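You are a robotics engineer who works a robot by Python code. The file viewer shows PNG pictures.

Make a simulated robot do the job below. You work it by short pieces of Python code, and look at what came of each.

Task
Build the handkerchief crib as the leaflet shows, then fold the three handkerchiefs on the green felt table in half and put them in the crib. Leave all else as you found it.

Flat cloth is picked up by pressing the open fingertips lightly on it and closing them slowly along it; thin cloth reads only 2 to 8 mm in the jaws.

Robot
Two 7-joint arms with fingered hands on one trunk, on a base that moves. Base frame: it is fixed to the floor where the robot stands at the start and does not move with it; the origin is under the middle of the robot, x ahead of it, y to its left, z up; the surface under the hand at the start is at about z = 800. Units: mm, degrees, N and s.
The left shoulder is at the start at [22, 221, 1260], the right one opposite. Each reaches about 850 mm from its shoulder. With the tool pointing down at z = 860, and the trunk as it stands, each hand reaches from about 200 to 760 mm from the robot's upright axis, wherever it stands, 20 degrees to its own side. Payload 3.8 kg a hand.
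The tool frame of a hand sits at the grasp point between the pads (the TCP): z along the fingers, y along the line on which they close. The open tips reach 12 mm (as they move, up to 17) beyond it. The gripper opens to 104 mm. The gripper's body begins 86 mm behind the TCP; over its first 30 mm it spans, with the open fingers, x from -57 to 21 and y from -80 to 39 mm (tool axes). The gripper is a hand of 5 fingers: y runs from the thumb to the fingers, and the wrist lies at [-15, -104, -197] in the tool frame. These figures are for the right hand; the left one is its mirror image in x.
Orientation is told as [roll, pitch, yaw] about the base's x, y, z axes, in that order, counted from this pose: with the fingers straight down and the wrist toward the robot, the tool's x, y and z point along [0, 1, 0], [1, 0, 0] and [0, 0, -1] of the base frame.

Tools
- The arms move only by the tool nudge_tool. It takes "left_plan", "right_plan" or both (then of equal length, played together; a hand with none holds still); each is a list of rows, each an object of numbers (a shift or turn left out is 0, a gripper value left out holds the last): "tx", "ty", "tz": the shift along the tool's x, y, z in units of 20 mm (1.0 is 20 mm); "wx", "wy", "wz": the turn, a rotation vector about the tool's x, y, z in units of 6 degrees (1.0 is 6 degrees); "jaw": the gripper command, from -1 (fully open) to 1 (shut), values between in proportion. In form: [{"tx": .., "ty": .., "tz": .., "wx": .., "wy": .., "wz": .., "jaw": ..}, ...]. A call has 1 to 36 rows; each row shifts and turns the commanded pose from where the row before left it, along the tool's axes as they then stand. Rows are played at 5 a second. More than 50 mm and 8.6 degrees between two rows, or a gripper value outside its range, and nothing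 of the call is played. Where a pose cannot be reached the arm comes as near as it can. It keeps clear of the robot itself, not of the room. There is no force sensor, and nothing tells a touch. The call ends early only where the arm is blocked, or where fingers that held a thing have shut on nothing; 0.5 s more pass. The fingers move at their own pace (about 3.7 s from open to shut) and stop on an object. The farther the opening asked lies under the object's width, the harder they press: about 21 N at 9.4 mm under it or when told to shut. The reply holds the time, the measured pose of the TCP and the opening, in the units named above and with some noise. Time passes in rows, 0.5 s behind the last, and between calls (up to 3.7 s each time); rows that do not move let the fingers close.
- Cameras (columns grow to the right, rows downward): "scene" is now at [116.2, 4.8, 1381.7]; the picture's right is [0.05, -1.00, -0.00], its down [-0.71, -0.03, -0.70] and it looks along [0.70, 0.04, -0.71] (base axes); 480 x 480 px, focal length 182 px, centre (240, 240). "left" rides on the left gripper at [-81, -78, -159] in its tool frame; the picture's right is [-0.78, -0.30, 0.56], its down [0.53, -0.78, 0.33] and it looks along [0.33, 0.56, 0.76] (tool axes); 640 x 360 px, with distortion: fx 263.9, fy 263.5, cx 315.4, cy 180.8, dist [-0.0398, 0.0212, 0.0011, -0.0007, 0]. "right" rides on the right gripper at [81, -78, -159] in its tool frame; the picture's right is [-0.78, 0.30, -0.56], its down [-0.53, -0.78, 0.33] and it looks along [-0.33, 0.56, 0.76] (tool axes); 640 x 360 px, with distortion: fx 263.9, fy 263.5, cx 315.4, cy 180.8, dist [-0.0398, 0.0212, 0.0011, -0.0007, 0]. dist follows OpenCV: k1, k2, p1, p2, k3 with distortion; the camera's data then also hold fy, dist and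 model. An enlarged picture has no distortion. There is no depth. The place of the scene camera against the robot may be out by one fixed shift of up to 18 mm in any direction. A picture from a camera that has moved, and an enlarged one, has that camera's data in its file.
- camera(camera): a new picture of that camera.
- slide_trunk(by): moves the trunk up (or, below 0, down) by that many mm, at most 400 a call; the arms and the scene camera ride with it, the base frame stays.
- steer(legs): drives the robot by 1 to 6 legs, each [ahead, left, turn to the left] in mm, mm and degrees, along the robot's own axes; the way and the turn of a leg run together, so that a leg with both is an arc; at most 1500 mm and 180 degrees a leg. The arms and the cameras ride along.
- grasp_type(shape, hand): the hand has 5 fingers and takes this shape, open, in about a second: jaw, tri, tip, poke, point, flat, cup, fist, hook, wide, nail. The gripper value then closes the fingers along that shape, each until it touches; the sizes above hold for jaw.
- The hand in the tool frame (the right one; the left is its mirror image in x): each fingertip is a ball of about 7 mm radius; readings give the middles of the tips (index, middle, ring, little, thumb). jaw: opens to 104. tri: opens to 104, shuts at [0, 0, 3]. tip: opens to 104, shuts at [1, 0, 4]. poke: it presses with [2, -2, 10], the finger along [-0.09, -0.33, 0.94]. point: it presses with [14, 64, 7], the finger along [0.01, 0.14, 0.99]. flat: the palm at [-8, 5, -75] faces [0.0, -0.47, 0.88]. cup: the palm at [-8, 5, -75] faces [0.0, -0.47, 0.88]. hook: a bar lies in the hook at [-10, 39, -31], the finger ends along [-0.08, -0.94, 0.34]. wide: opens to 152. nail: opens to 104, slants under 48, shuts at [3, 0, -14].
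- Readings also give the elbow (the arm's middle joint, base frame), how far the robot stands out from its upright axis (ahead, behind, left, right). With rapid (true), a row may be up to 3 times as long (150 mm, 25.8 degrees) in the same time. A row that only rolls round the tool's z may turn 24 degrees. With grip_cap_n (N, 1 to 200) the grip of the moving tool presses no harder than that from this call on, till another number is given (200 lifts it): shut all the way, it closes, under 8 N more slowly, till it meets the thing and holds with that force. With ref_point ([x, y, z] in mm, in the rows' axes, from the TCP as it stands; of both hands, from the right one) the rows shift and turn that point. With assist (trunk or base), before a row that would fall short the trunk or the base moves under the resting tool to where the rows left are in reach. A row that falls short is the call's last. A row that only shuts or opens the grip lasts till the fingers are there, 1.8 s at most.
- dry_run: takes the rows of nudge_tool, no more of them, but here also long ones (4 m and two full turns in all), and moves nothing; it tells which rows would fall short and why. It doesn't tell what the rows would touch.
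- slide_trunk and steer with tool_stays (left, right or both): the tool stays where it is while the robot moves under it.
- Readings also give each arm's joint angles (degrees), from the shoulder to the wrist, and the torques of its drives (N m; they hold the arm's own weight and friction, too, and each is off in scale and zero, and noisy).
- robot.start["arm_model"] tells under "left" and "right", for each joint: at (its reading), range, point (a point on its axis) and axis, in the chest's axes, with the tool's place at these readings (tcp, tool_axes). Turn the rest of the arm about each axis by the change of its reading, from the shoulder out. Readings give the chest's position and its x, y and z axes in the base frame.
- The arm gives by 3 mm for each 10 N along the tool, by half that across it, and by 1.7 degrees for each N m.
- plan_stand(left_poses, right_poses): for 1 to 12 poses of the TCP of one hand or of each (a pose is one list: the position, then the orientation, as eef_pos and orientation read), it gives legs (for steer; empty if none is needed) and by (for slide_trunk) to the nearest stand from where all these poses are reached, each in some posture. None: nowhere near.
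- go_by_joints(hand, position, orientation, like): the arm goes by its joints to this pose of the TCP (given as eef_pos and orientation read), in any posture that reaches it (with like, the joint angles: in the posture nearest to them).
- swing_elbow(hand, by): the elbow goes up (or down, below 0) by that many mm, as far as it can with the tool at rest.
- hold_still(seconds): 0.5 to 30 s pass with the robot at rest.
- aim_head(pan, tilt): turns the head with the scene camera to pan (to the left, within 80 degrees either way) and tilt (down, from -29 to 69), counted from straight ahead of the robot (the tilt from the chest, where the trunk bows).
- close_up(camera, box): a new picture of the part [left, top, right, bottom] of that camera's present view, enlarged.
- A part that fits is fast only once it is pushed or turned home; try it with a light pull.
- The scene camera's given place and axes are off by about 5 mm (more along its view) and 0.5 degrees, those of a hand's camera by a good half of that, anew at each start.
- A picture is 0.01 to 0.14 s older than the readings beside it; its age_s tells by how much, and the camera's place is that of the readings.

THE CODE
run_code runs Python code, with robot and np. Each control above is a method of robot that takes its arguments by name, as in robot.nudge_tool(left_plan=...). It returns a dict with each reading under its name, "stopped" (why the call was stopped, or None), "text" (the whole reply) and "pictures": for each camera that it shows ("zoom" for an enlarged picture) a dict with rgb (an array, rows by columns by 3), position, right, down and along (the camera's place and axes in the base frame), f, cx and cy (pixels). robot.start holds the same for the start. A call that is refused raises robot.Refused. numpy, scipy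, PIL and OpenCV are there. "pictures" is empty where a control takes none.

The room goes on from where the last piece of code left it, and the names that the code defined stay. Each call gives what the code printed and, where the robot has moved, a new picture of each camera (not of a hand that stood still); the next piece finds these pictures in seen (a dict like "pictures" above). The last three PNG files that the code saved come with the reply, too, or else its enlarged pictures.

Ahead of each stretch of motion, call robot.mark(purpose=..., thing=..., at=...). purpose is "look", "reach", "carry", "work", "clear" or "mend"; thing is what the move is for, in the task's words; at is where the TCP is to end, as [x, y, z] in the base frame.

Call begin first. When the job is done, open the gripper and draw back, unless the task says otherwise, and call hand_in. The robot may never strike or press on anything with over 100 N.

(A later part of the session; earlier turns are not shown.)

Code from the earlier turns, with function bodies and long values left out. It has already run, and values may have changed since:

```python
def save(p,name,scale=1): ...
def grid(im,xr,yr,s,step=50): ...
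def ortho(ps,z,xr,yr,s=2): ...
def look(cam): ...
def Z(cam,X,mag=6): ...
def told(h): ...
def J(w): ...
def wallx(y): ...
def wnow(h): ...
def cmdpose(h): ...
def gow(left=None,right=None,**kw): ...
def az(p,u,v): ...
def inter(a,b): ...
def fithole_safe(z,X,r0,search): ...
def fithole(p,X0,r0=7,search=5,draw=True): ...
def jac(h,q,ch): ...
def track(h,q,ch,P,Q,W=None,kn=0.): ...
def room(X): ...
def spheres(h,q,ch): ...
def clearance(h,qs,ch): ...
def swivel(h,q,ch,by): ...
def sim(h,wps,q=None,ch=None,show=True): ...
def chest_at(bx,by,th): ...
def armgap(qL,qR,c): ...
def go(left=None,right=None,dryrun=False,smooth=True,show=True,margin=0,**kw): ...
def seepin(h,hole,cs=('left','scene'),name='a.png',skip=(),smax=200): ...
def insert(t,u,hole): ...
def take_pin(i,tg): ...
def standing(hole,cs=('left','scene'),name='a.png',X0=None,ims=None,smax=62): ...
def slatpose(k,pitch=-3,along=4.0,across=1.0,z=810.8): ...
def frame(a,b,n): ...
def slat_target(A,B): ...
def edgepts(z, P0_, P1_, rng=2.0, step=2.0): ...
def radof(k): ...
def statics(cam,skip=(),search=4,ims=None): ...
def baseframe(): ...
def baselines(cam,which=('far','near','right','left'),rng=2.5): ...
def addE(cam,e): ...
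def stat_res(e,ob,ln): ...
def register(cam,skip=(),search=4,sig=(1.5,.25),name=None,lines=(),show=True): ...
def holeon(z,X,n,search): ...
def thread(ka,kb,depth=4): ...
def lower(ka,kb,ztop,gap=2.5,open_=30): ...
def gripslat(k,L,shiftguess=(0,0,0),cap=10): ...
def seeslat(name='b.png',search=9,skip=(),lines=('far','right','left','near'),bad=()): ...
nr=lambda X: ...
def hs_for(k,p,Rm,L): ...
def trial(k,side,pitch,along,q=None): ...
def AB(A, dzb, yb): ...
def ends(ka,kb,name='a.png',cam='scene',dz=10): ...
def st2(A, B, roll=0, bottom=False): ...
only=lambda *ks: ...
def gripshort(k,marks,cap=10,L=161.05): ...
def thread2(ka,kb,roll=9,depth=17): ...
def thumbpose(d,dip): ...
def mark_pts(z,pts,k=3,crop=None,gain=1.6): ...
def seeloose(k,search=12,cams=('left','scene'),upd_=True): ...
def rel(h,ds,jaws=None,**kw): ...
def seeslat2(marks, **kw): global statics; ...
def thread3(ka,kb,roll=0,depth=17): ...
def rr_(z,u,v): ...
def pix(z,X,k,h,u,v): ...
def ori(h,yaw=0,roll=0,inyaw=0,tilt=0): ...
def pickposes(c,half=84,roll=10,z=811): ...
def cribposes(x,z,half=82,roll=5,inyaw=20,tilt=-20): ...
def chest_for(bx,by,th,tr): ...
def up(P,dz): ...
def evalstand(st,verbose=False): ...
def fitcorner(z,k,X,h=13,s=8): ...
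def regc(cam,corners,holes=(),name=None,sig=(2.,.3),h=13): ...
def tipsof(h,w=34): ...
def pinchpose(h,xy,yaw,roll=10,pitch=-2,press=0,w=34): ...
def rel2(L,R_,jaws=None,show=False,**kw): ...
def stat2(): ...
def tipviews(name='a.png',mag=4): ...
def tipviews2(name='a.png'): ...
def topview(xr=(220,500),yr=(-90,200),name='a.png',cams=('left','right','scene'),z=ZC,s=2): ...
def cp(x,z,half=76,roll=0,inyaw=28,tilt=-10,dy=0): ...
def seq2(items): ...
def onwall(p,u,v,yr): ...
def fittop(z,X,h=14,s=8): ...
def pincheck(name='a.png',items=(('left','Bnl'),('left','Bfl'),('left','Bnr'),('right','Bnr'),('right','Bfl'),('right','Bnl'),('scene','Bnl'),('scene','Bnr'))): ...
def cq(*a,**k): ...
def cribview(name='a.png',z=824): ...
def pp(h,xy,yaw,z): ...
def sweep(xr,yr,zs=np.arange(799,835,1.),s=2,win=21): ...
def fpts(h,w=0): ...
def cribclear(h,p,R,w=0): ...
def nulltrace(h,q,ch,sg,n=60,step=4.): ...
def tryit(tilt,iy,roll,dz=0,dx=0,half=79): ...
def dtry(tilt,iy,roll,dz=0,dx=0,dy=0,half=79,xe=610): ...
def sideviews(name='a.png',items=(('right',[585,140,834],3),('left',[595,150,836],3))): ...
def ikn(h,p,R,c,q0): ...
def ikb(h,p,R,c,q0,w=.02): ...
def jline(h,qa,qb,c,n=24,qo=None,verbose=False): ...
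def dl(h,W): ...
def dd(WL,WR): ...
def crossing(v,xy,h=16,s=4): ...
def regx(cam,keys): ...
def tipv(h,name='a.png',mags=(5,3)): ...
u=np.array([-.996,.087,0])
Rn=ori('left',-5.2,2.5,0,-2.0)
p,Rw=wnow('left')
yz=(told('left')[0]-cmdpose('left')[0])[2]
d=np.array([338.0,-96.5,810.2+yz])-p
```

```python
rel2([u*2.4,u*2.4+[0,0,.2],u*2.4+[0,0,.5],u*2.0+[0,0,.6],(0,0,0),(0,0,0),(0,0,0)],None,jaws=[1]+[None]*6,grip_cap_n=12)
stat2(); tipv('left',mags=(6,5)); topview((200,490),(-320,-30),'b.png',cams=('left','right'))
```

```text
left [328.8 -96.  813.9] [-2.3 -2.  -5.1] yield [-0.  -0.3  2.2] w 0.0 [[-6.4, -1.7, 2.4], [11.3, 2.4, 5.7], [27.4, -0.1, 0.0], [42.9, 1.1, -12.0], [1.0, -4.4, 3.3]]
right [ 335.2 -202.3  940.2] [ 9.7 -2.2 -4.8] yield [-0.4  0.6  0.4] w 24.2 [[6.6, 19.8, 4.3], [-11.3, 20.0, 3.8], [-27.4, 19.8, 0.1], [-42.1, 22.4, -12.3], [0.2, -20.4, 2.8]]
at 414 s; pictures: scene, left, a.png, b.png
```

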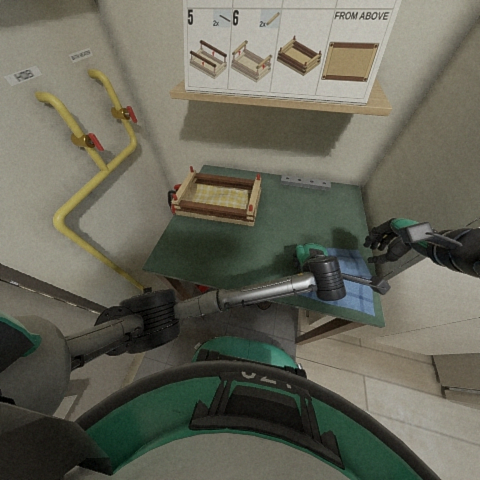

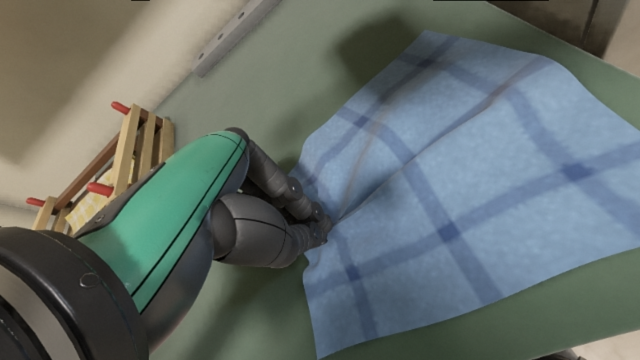

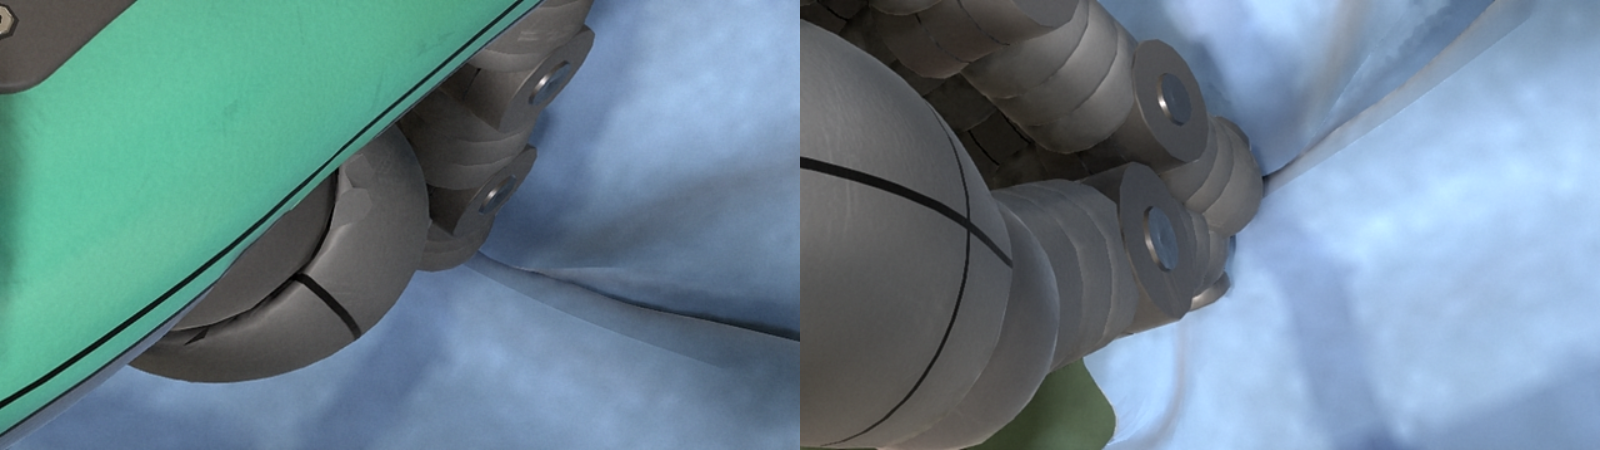

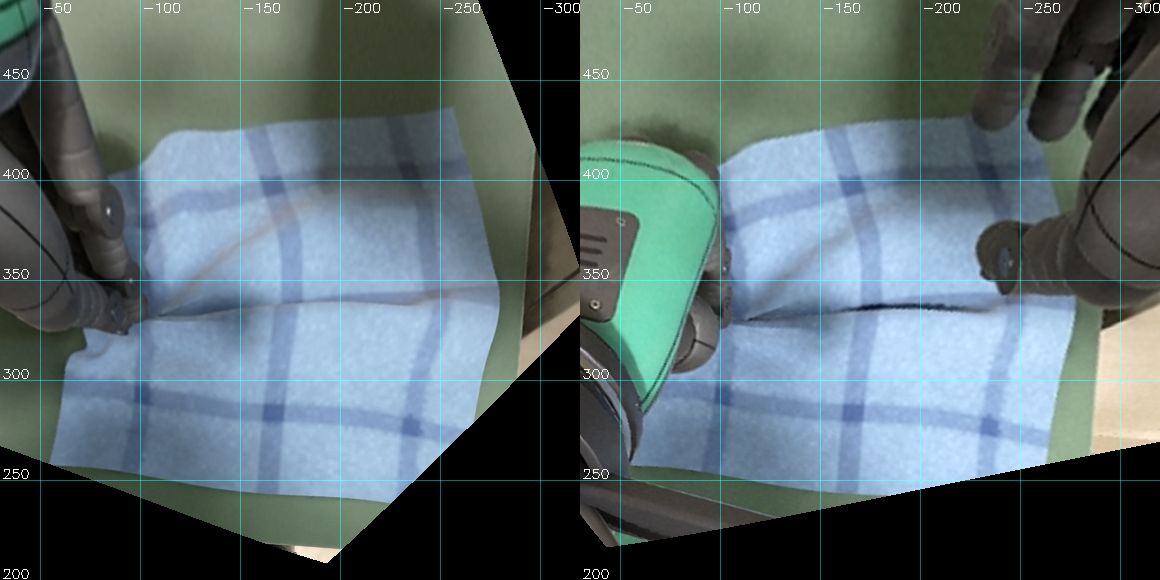

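```python
robot.mark(purpose='work',thing='blue handkerchief',at=[329,-96,838])
rel2([(0,0,2),(0,0,3),(0,0,6),(0,0,8),(0,0,8)],None)
stat2(); tipv('left',mags=(5,3)); topview((200,490),(-320,-30),'b.png',cams=('left','right'))
```

```text
left [329.  -95.7 838.5] [-2.2 -1.8 -5.1] yield [-0.6 -0.2 -0.1] w 0.0 [[-6.1, 1.4, 2.6], [10.5, 3.0, 4.1], [26.2, 3.5, 0.0], [43.5, 4.3, -12.2], [3.4, -5.5, 3.7]]
right [ 335.3 -202.4  940.2] [ 9.7 -2.2 -4.8] yield [-0.3  0.4  0.4] w 24.2 [[6.6, 19.8, 4.3], [-11.3, 20.0, 3.8], [-27.4, 19.8, 0.1], [-42.1, 22.4, -12.3], [0.2, -20.4, 2.8]]
at 419 s; pictures: scene, left, a.png, b.png
```

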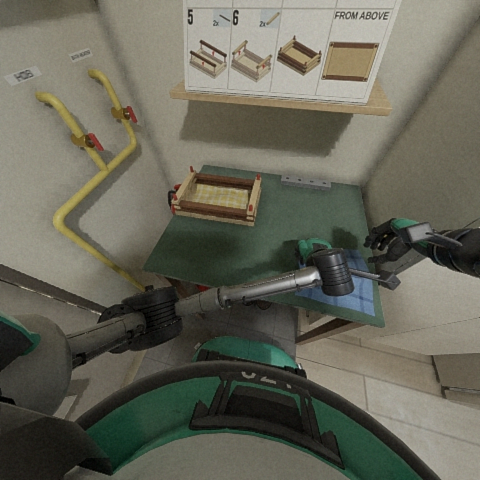

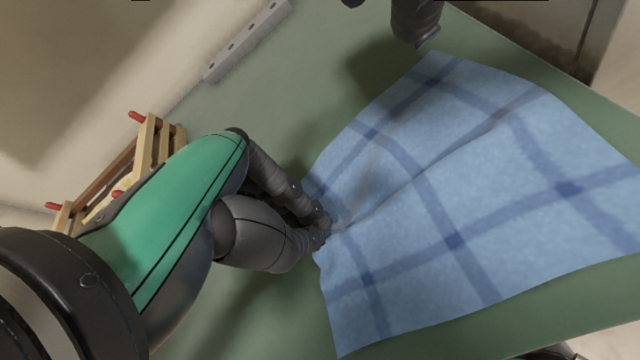

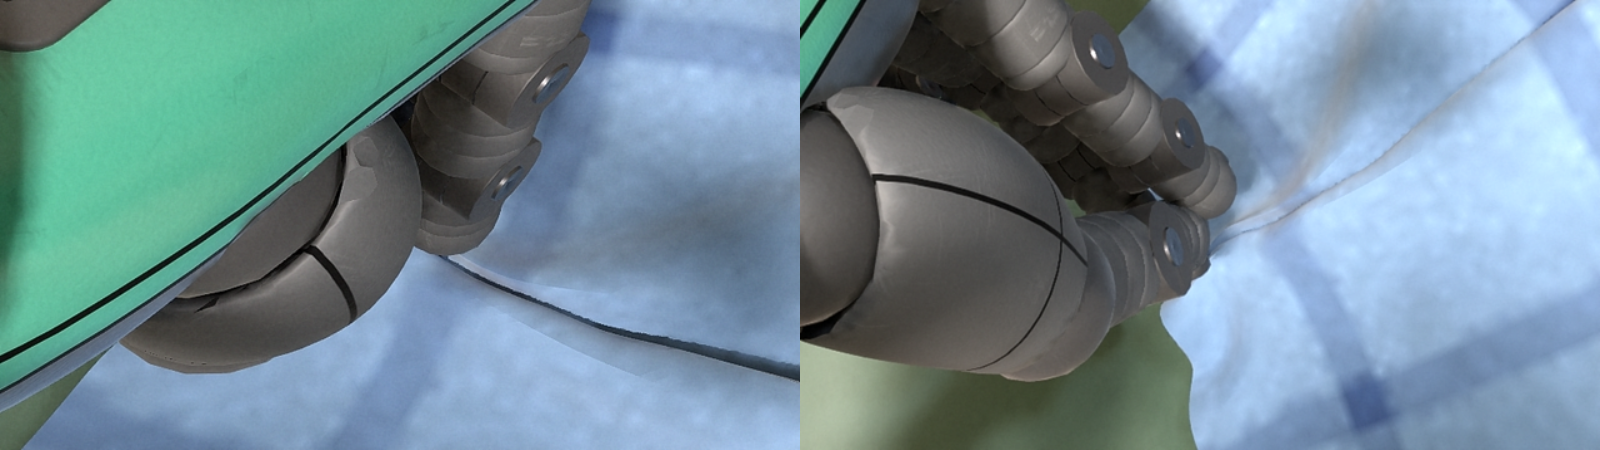

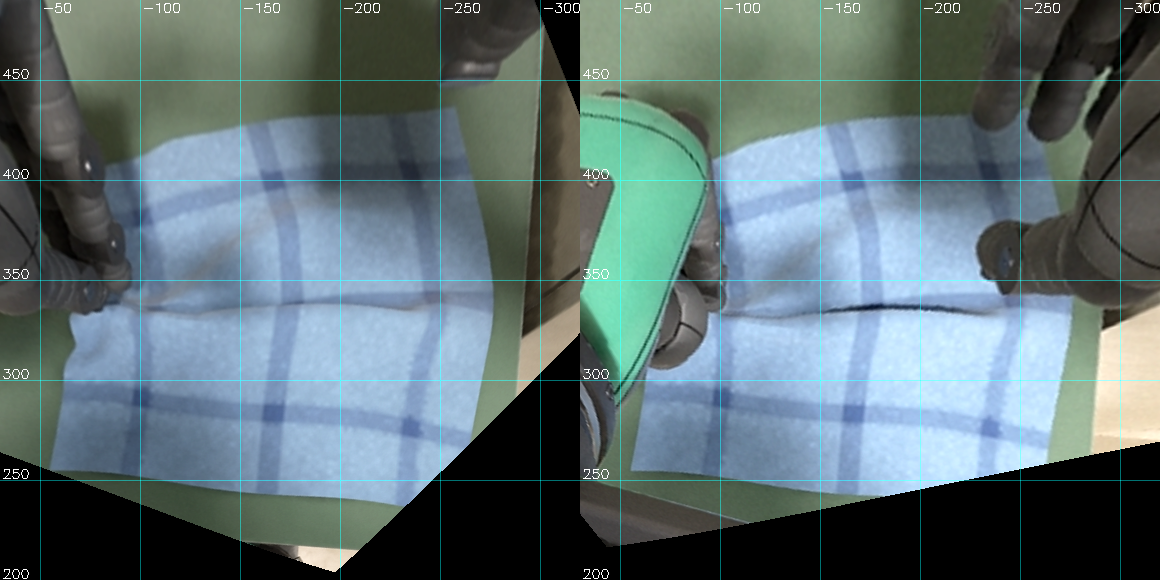

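```python
robot.mark(purpose='mend',thing='blue handkerchief',at=[330,-93,813])
p,Rw=wnow('left'); Rn=ori('left',-3,9.5,0,-1.6); yz=(told('left')[0]-cmdpose('left')[0])[2]
gow(left=[(np.array([330,-93.5,834.]),Rn,3,J(23.5)),(np.array([330,-93.5,822.]),Rn,2),(np.array([330,-93.5,815.5]),Rn,1),(np.array([330,-93.5,812.6+yz]),Rn,1)],smooth=False,show=False)
stat2(); tipv('left',mags=(5,4)); topview((200,490),(-320,-30),'b.png',cams=('left','right'))
```

```text
left [329.6 -93.7 812.5] [-9.4 -1.6 -2.8] yield [-0.5 -0.2 -0. ] w 25.4 [[-6.5, 18.2, 4.0], [11.1, 18.7, 4.2], [28.5, 17.9, -0.1], [42.9, 19.7, -12.4], [0.2, -18.4, 3.4]]
right [ 335.2 -202.4  940.2] [ 9.7 -2.2 -4.8] yield [-0.4  0.5  0.4] w 24.2 [[6.6, 19.8, 4.3], [-11.3, 20.0, 3.8], [-27.4, 19.8, 0.1], [-42.1, 22.4, -12.3], [0.2, -20.4, 2.8]]
at 423 s; pictures: scene, left, a.png, b.png
```

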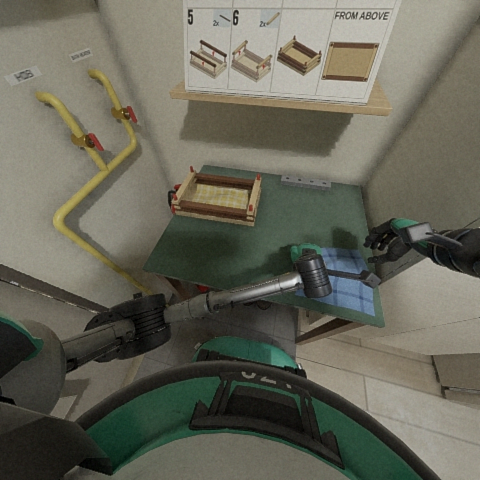

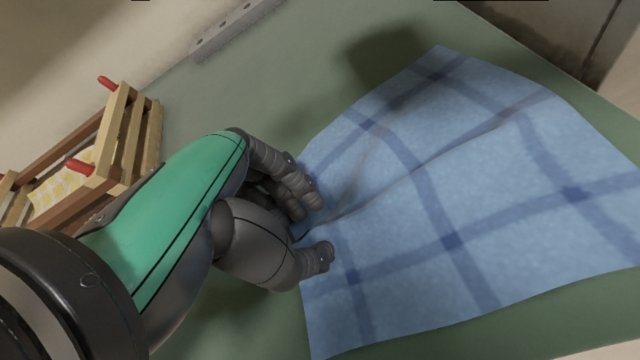

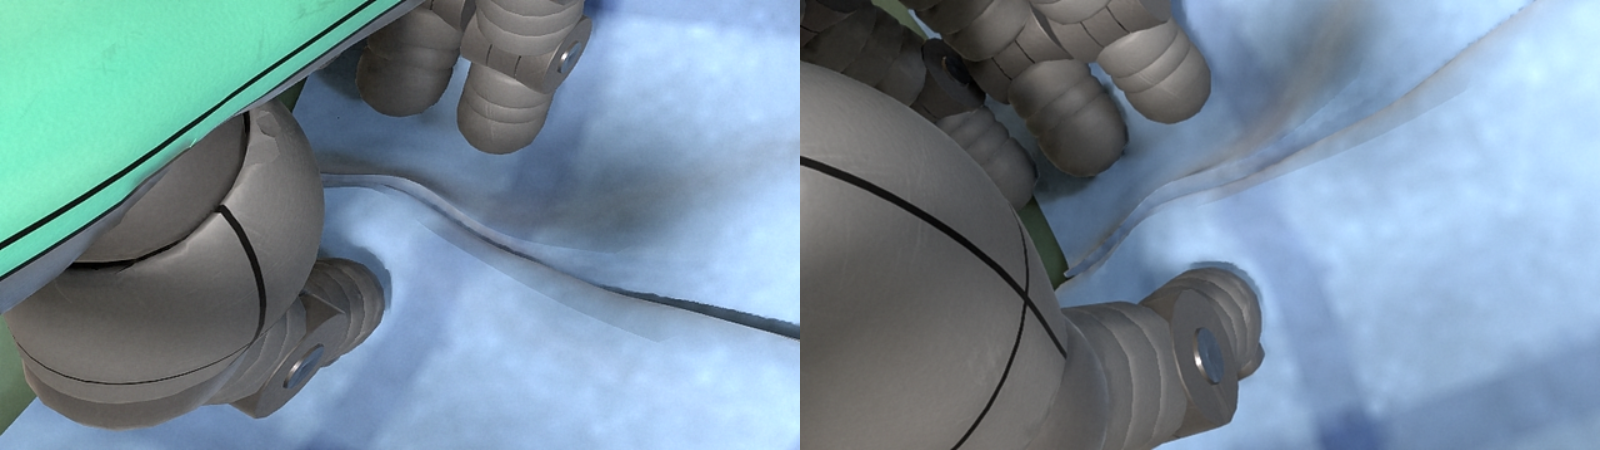

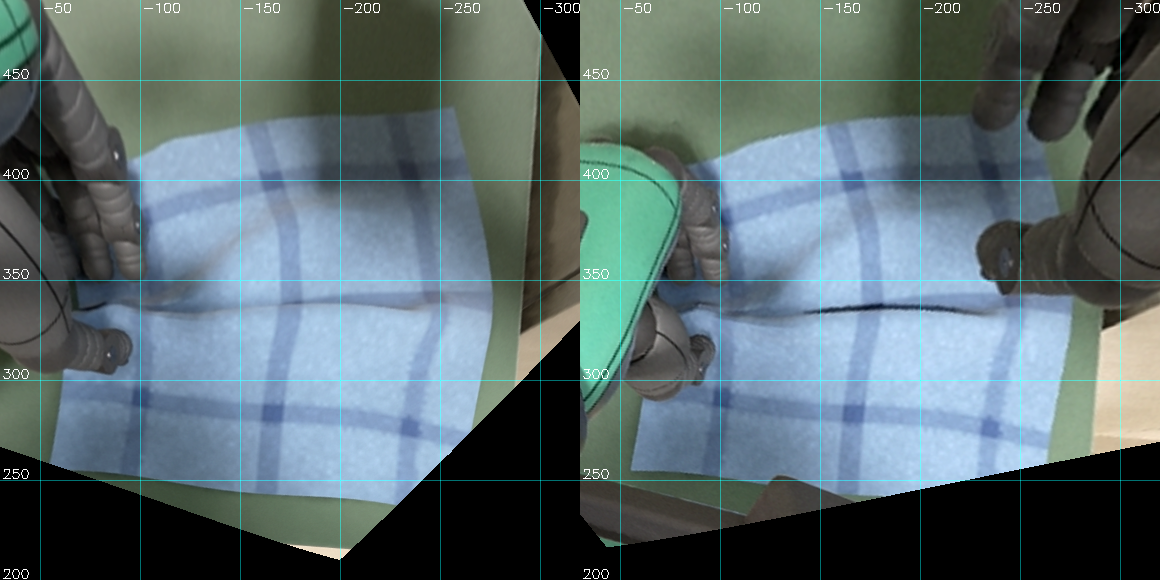

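```python
rel2([(0,0,-.4),(0,0,0),(0,0,0),(0,0,0)],None,jaws=[None,1,None,None],grip_cap_n=10)
stat2(); tipv('left',mags=(6,5))
```

```text
left [330.2 -93.8 811.8] [-9.4 -1.6 -2.9] yield [ 0.5 -0.4 -0.9] w 14.0 [[-5.8, 9.8, 3.2], [11.3, 13.1, 2.9], [28.0, 9.6, -0.2], [42.4, 11.9, -12.0], [-1.3, -7.2, 0.8]]
right [ 335.3 -202.5  940.2] [ 9.7 -2.2 -4.8] yield [-0.4  0.4  0.4] w 24.2 [[6.6, 19.8, 4.3], [-11.3, 20.0, 3.8], [-27.4, 19.8, 0.1], [-42.1, 22.4, -12.3], [0.2, -20.4, 2.8]]
at 424 s; pictures: scene, left, a.png
```

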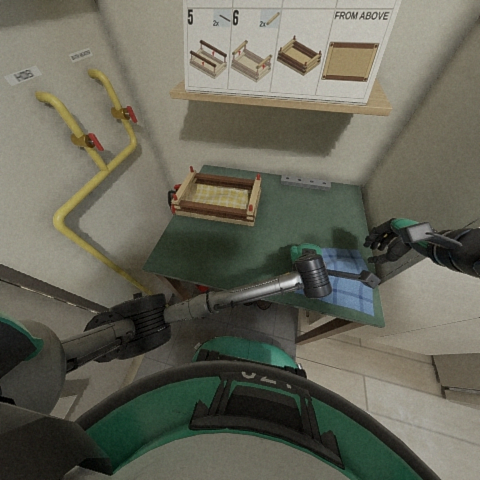

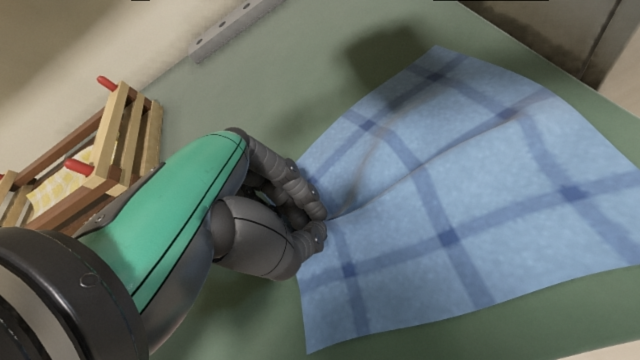

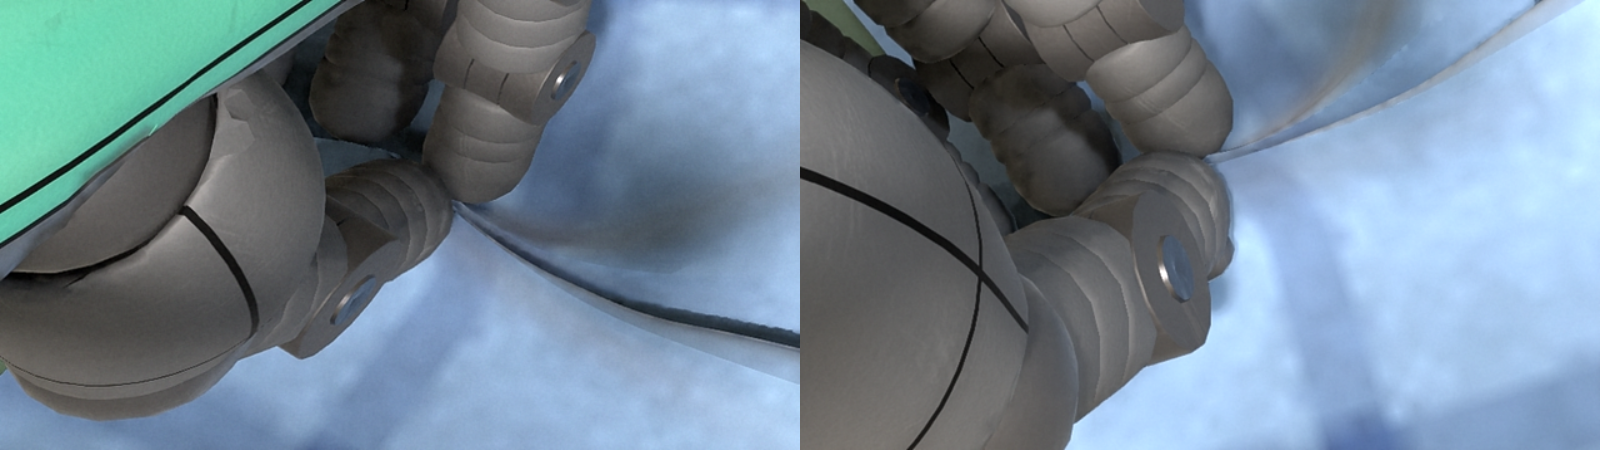

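```python
rel2([(0,0,.3),(0,0,0),(0,0,0),(0,0,0)],None,jaws=[1,None,None,None],grip_cap_n=16)
stat2(); tipv('left',mags=(6,5))
```

```text
left [329.9 -93.2 812.5] [-9.5 -1.6 -2.8] yield [ 0.8 -0.2  0.5] w 4.3 [[-5.8, 7.8, 3.9], [11.4, 7.6, 3.2], [27.8, 4.6, 0.2], [42.9, 5.7, -11.3], [-1.2, -0.8, -0.3]]
right [ 335.3 -202.5  940.2] [ 9.7 -2.2 -4.8] yield [-0.4  0.4  0.4] w 24.2 [[6.6, 19.8, 4.3], [-11.3, 20.0, 3.8], [-27.4, 19.8, 0.1], [-42.1, 22.4, -12.3], [0.2, -20.4, 2.8]]
at 426 s; pictures: scene, left, a.png
```

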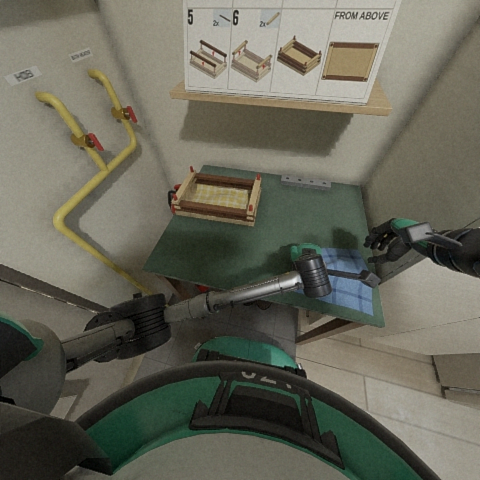

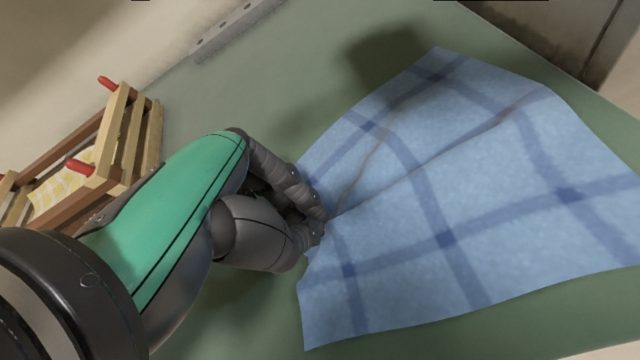

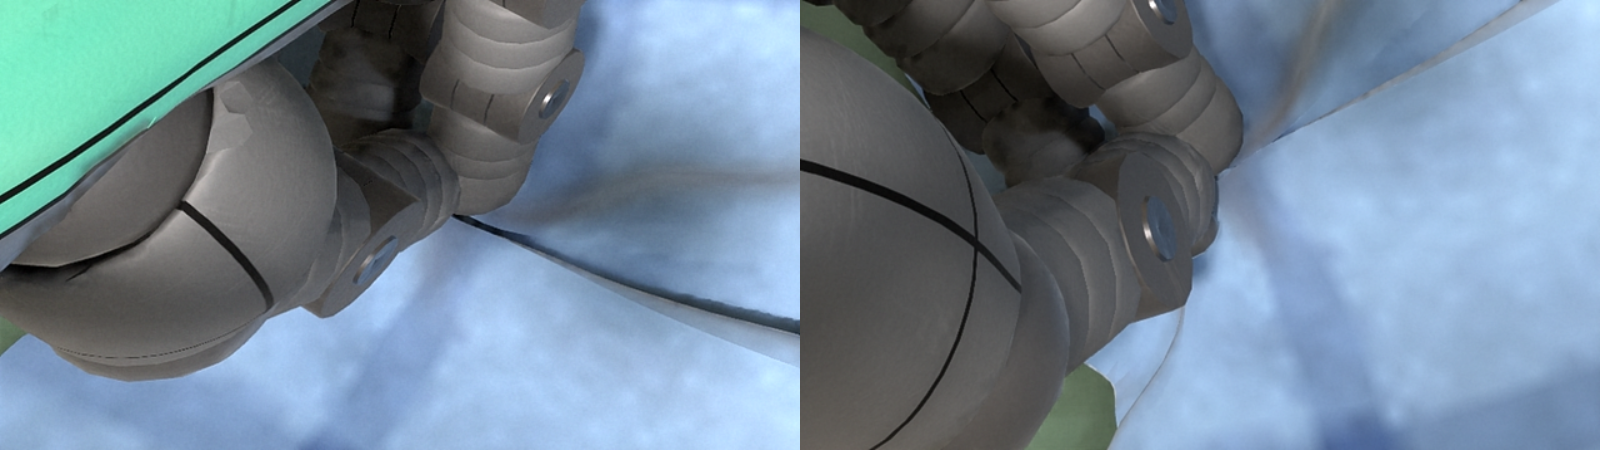

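```python
robot.mark(purpose='work',thing='blue handkerchief',at=[330,-93,838])
rel2([(0,0,2),(0,0,3),(0,0,6),(0,0,8),(0,0,8)],None)
stat2(); tipv('left',mags=(5,3)); topview((200,490),(-320,-30),'b.png',cams=('left','right'))
```

```text
left [329.5 -93.3 839.3] [-9.5 -1.6 -2.8] yield [-0.3 -0.2  0. ] w 0.0 [[-5.8, 7.5, 3.6], [11.6, 4.6, 3.3], [27.7, 3.4, 1.2], [42.8, 5.3, -12.4], [0.5, 0.3, -0.1]]
right [ 335.3 -202.4  940.2] [ 9.7 -2.2 -4.8] yield [-0.3  0.4  0.4] w 24.2 [[6.6, 19.8, 4.3], [-11.3, 20.0, 3.8], [-27.4, 19.8, 0.1], [-42.1, 22.4, -12.3], [0.2, -20.4, 2.8]]
at 428 s; pictures: scene, left, a.png, b.png
```

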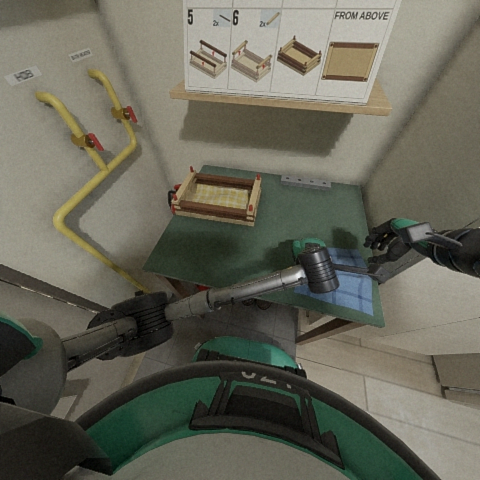

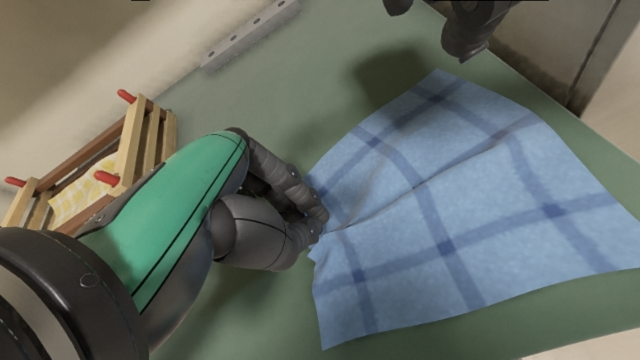

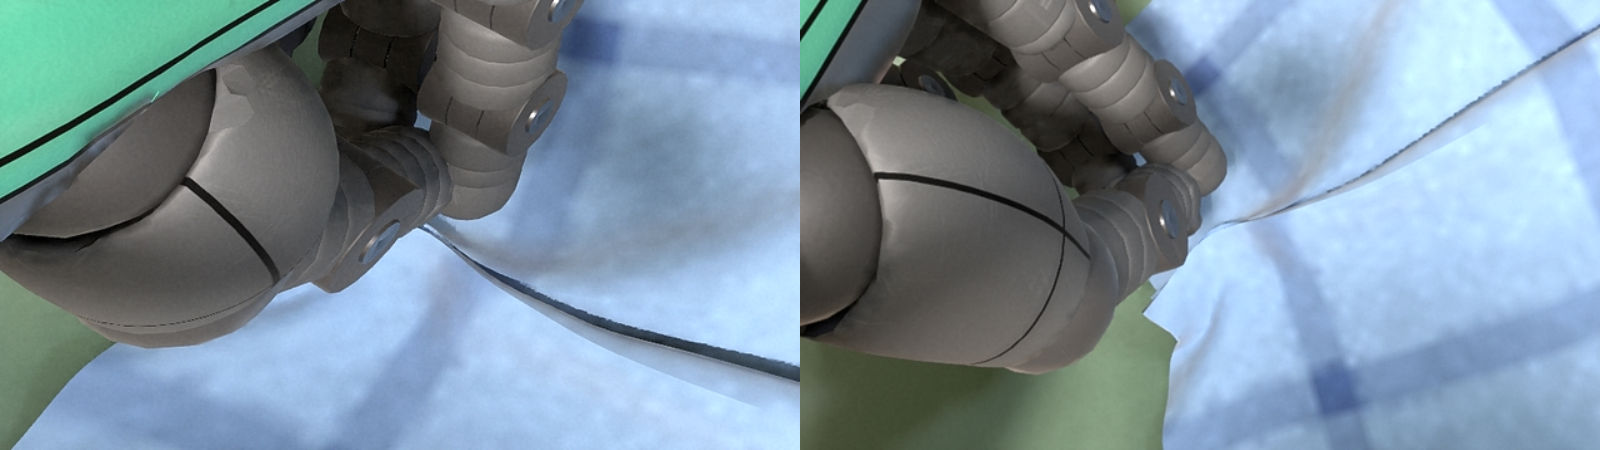

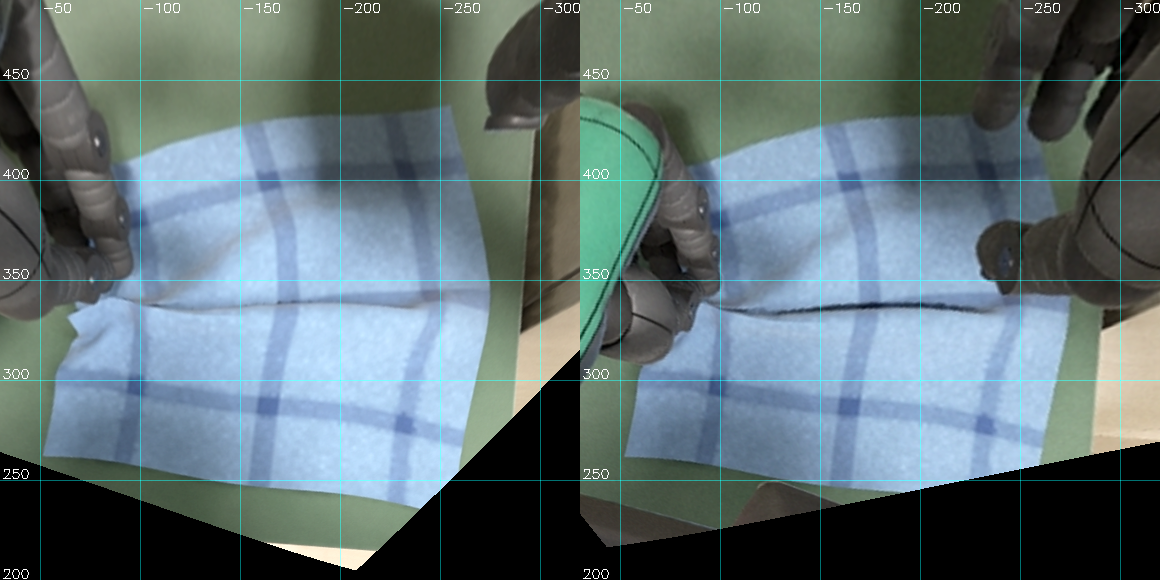

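```python
robot.mark(purpose='mend',thing='blue handkerchief',at=[330,-93,840])
rel2([(0,0,.5),(0,0,0),(0,0,0),(0,0,0)],None,jaws=[J(24),None,None,None],grip_cap_n=8)
stat2()
xr=(295,375); yr=(-125,-50); rowsI=[]
for cam in('left','right'):
    look(cam); z=Z(cam,np.array([330,-90,812.]),3.5); print(cam,z['position'])
    rowsI.append(np.hstack([grid(np.clip(ortho([z],zz,xr,yr,6)*1.3,0,255).astype(np.uint8),xr,yr,6,10) for zz in(803,813,821)]))
save(np.vstack(rowsI),'b.png',1); tipv('left',mags=(5,4))
```

```text
left [329.5 -93.4 839.9] [-9.5 -1.6 -2.8] yield [-0.5  0.   0.2] w 23.0 [[-6.4, 18.8, 4.5], [11.4, 18.9, 4.0], [28.1, 18.4, 0.5], [43.3, 22.3, -12.1], [-0.2, -20.2, 2.4]]
right [ 335.3 -202.5  940.2] [ 9.7 -2.2 -4.8] yield [-0.3  0.4  0.4] w 24.2 [[6.6, 19.8, 4.3], [-11.3, 20.0, 3.8], [-27.4, 19.8, 0.1], [-42.1, 22.4, -12.3], [0.2, -20.4, 2.8]]
left [ 244.32 -143.02 1008.15]
right [ 257.2  -142.55 1106.75]
at 429 s; pictures: scene, left, b.png, a.png
```

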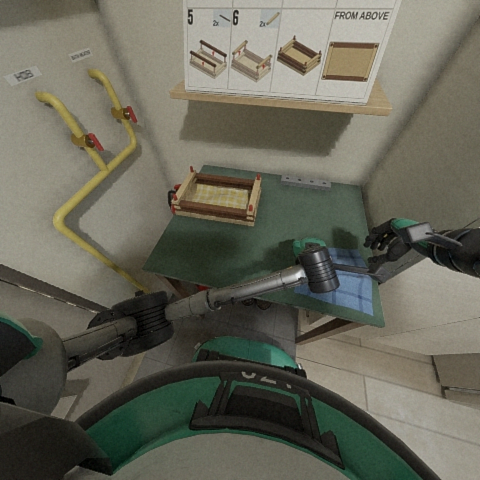

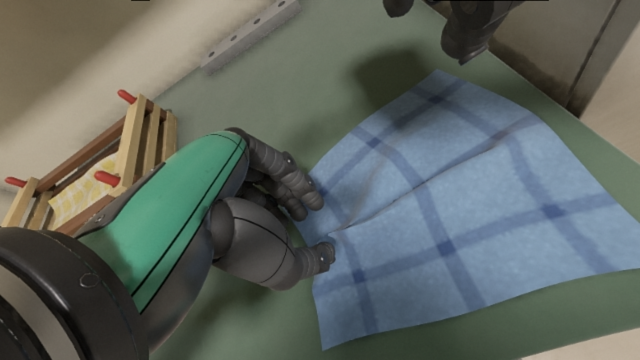

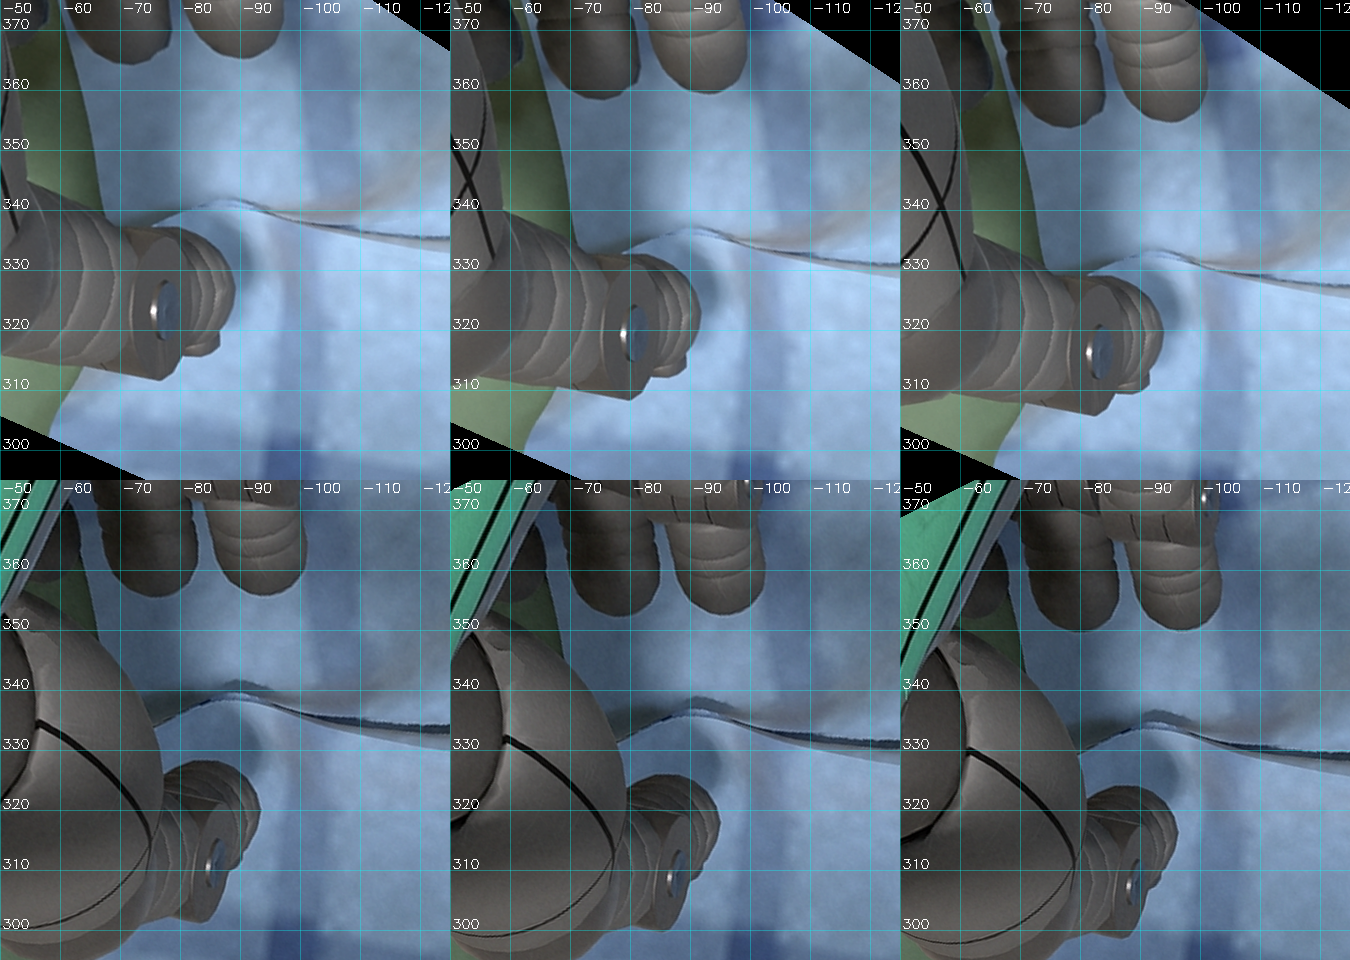

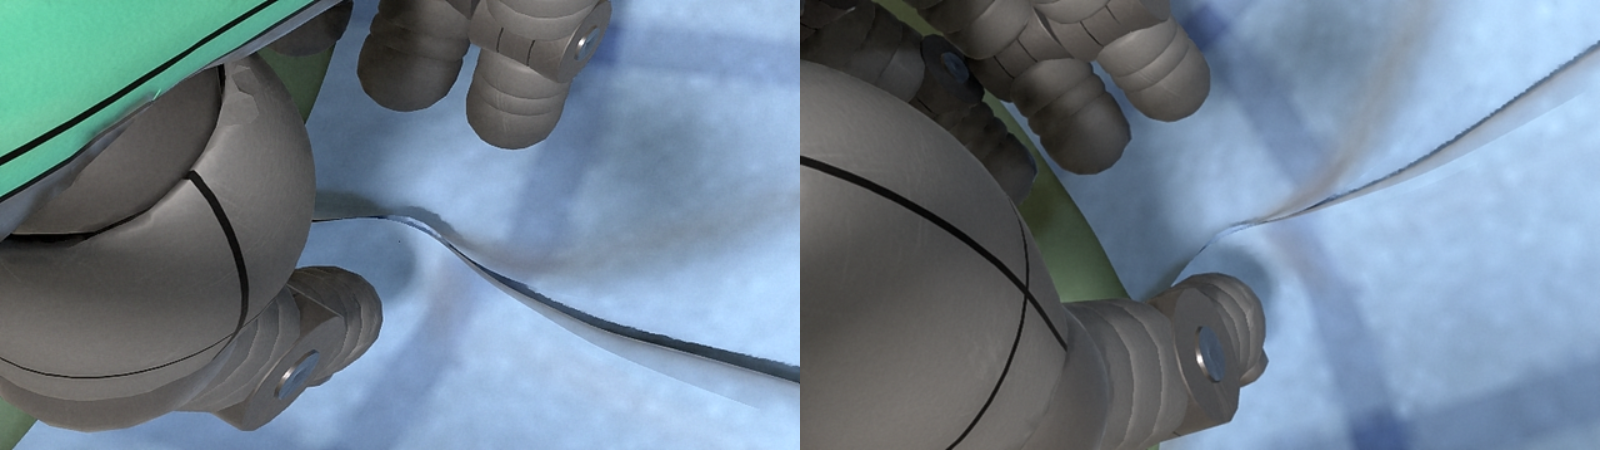

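```python
robot.mark(purpose='mend',thing='blue handkerchief',at=[332,-97,812])
p,Rw=wnow('left'); yz=(told('left')[0]-cmdpose('left')[0])[2]
d=np.array([332.5,-97,811.0+yz])-p
rel2([(d[0],d[1],d[2]*.25),(0,0,d[2]*.35),(0,0,d[2]*.22),(0,0,d[2]*.12),(0,0,d[2]*.06)],None)
stat2(); tipv('left','b.png',mags=(5,4))
rel2([(0,0,0),(0,0,0),(0,0,0)],None,jaws=[1,None,None],grip_cap_n=10)
stat2(); tipv('left',mags=(6,5))
```

```text
left [332.4 -97.2 812.9] [-9.5 -1.6 -2.9] yield [-0.6 -0.2  1.6] w 23.4 [[-6.4, 18.8, 4.5], [11.4, 18.9, 4.0], [28.1, 18.4, 0.5], [43.3, 22.3, -12.1], [-0.2, -20.2, 2.4]]
right [ 335.1 -202.5  940.3] [ 9.7 -2.2 -4.8] yield [-0.5  0.4  0.5] w 24.2 [[6.6, 19.8, 4.3], [-11.3, 20.0, 3.8], [-27.4, 19.8, 0.1], [-42.1, 22.4, -12.3], [0.2, -20.4, 2.8]]
left [333.  -97.3 813.2] [-9.6 -1.7 -2.9] yield [ 0.1 -0.3  2.3] w 0.0 [[-7.6, 4.3, 4.4], [12.0, 3.6, 4.3], [28.7, 0.3, -0.6], [42.8, 1.5, -12.4], [0.2, -7.9, 4.0]]
right [ 335.  -202.3  940.3] [ 9.7 -2.2 -4.8] yield [-0.6  0.6  0.5] w 24.2 [[6.6, 19.8, 4.3], [-11.3, 20.0, 3.8], [-27.4, 19.8, 0.1], [-42.1, 22.4, -12.3], [0.2, -20.4, 2.8]]
at 433 s; pictures: scene, left, b.png, a.png
```

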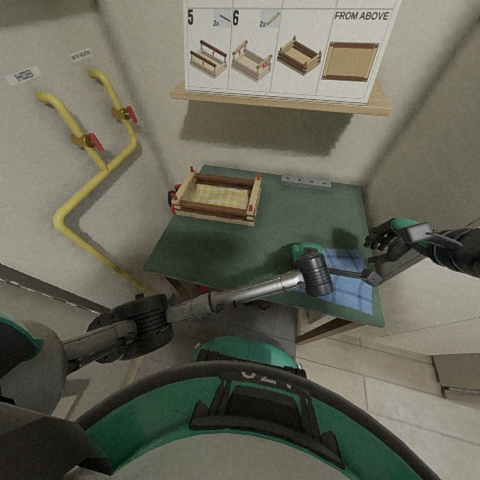

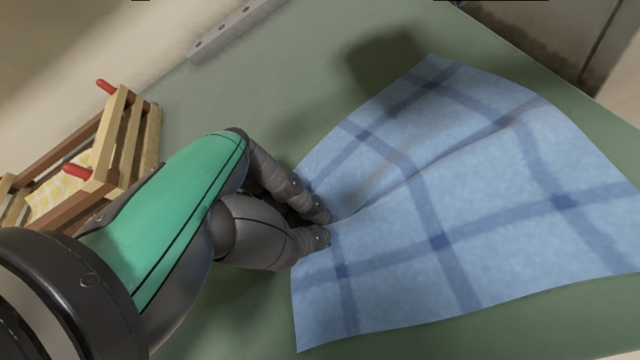

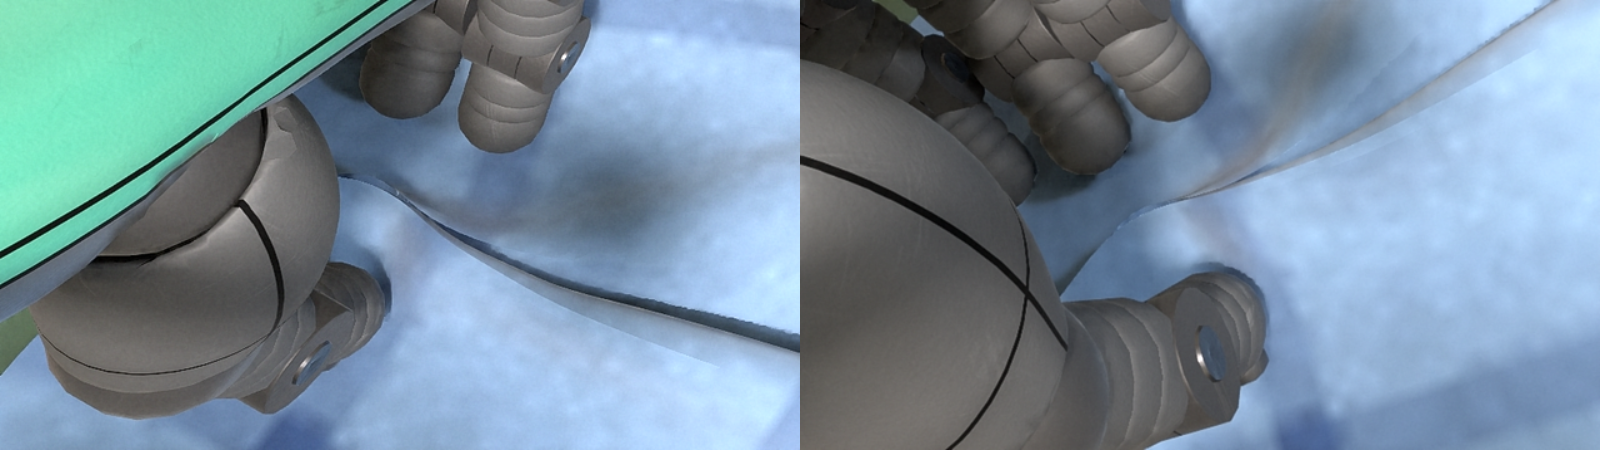

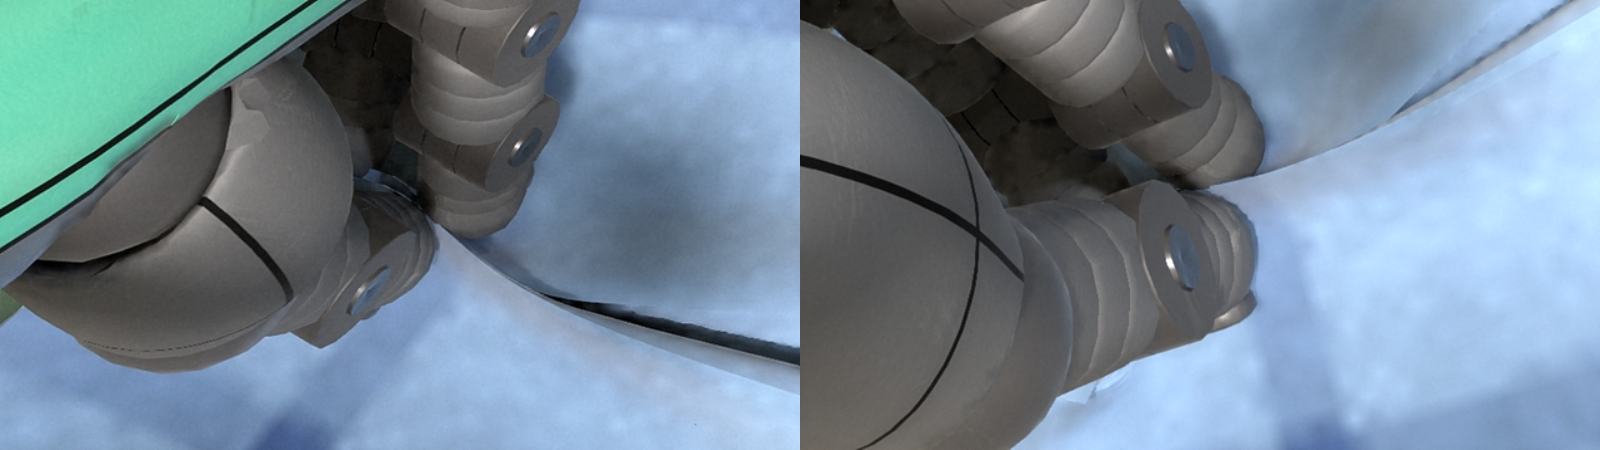

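```python
robot.mark(purpose='work',thing='blue handkerchief',at=[333,-97,838])
rel2([(0,0,3),(0,0,5),(0,0,8),(0,0,11)],None)
stat2(); tipv('left',mags=(5,3)); topview((200,490),(-320,-30),'b.png',cams=('left','right'))
```

```text
left [333.  -97.  838.1] [-9.4 -1.6 -2.8] yield [-0.2  0.3  0.2] w 0.0 [[-5.5, 4.5, 4.1], [11.2, 4.6, 3.6], [28.7, 0.3, -0.6], [42.8, 1.5, -12.4], [0.2, -7.9, 4.0]]
right [ 335.3 -202.5  940.2] [ 9.7 -2.2 -4.8] yield [-0.3  0.4  0.4] w 24.2 [[6.6, 19.8, 4.3], [-11.3, 20.0, 3.8], [-27.4, 19.8, 0.1], [-42.1, 22.4, -12.3], [0.2, -20.4, 2.8]]
at 434 s; pictures: scene, left, a.png, b.png
```

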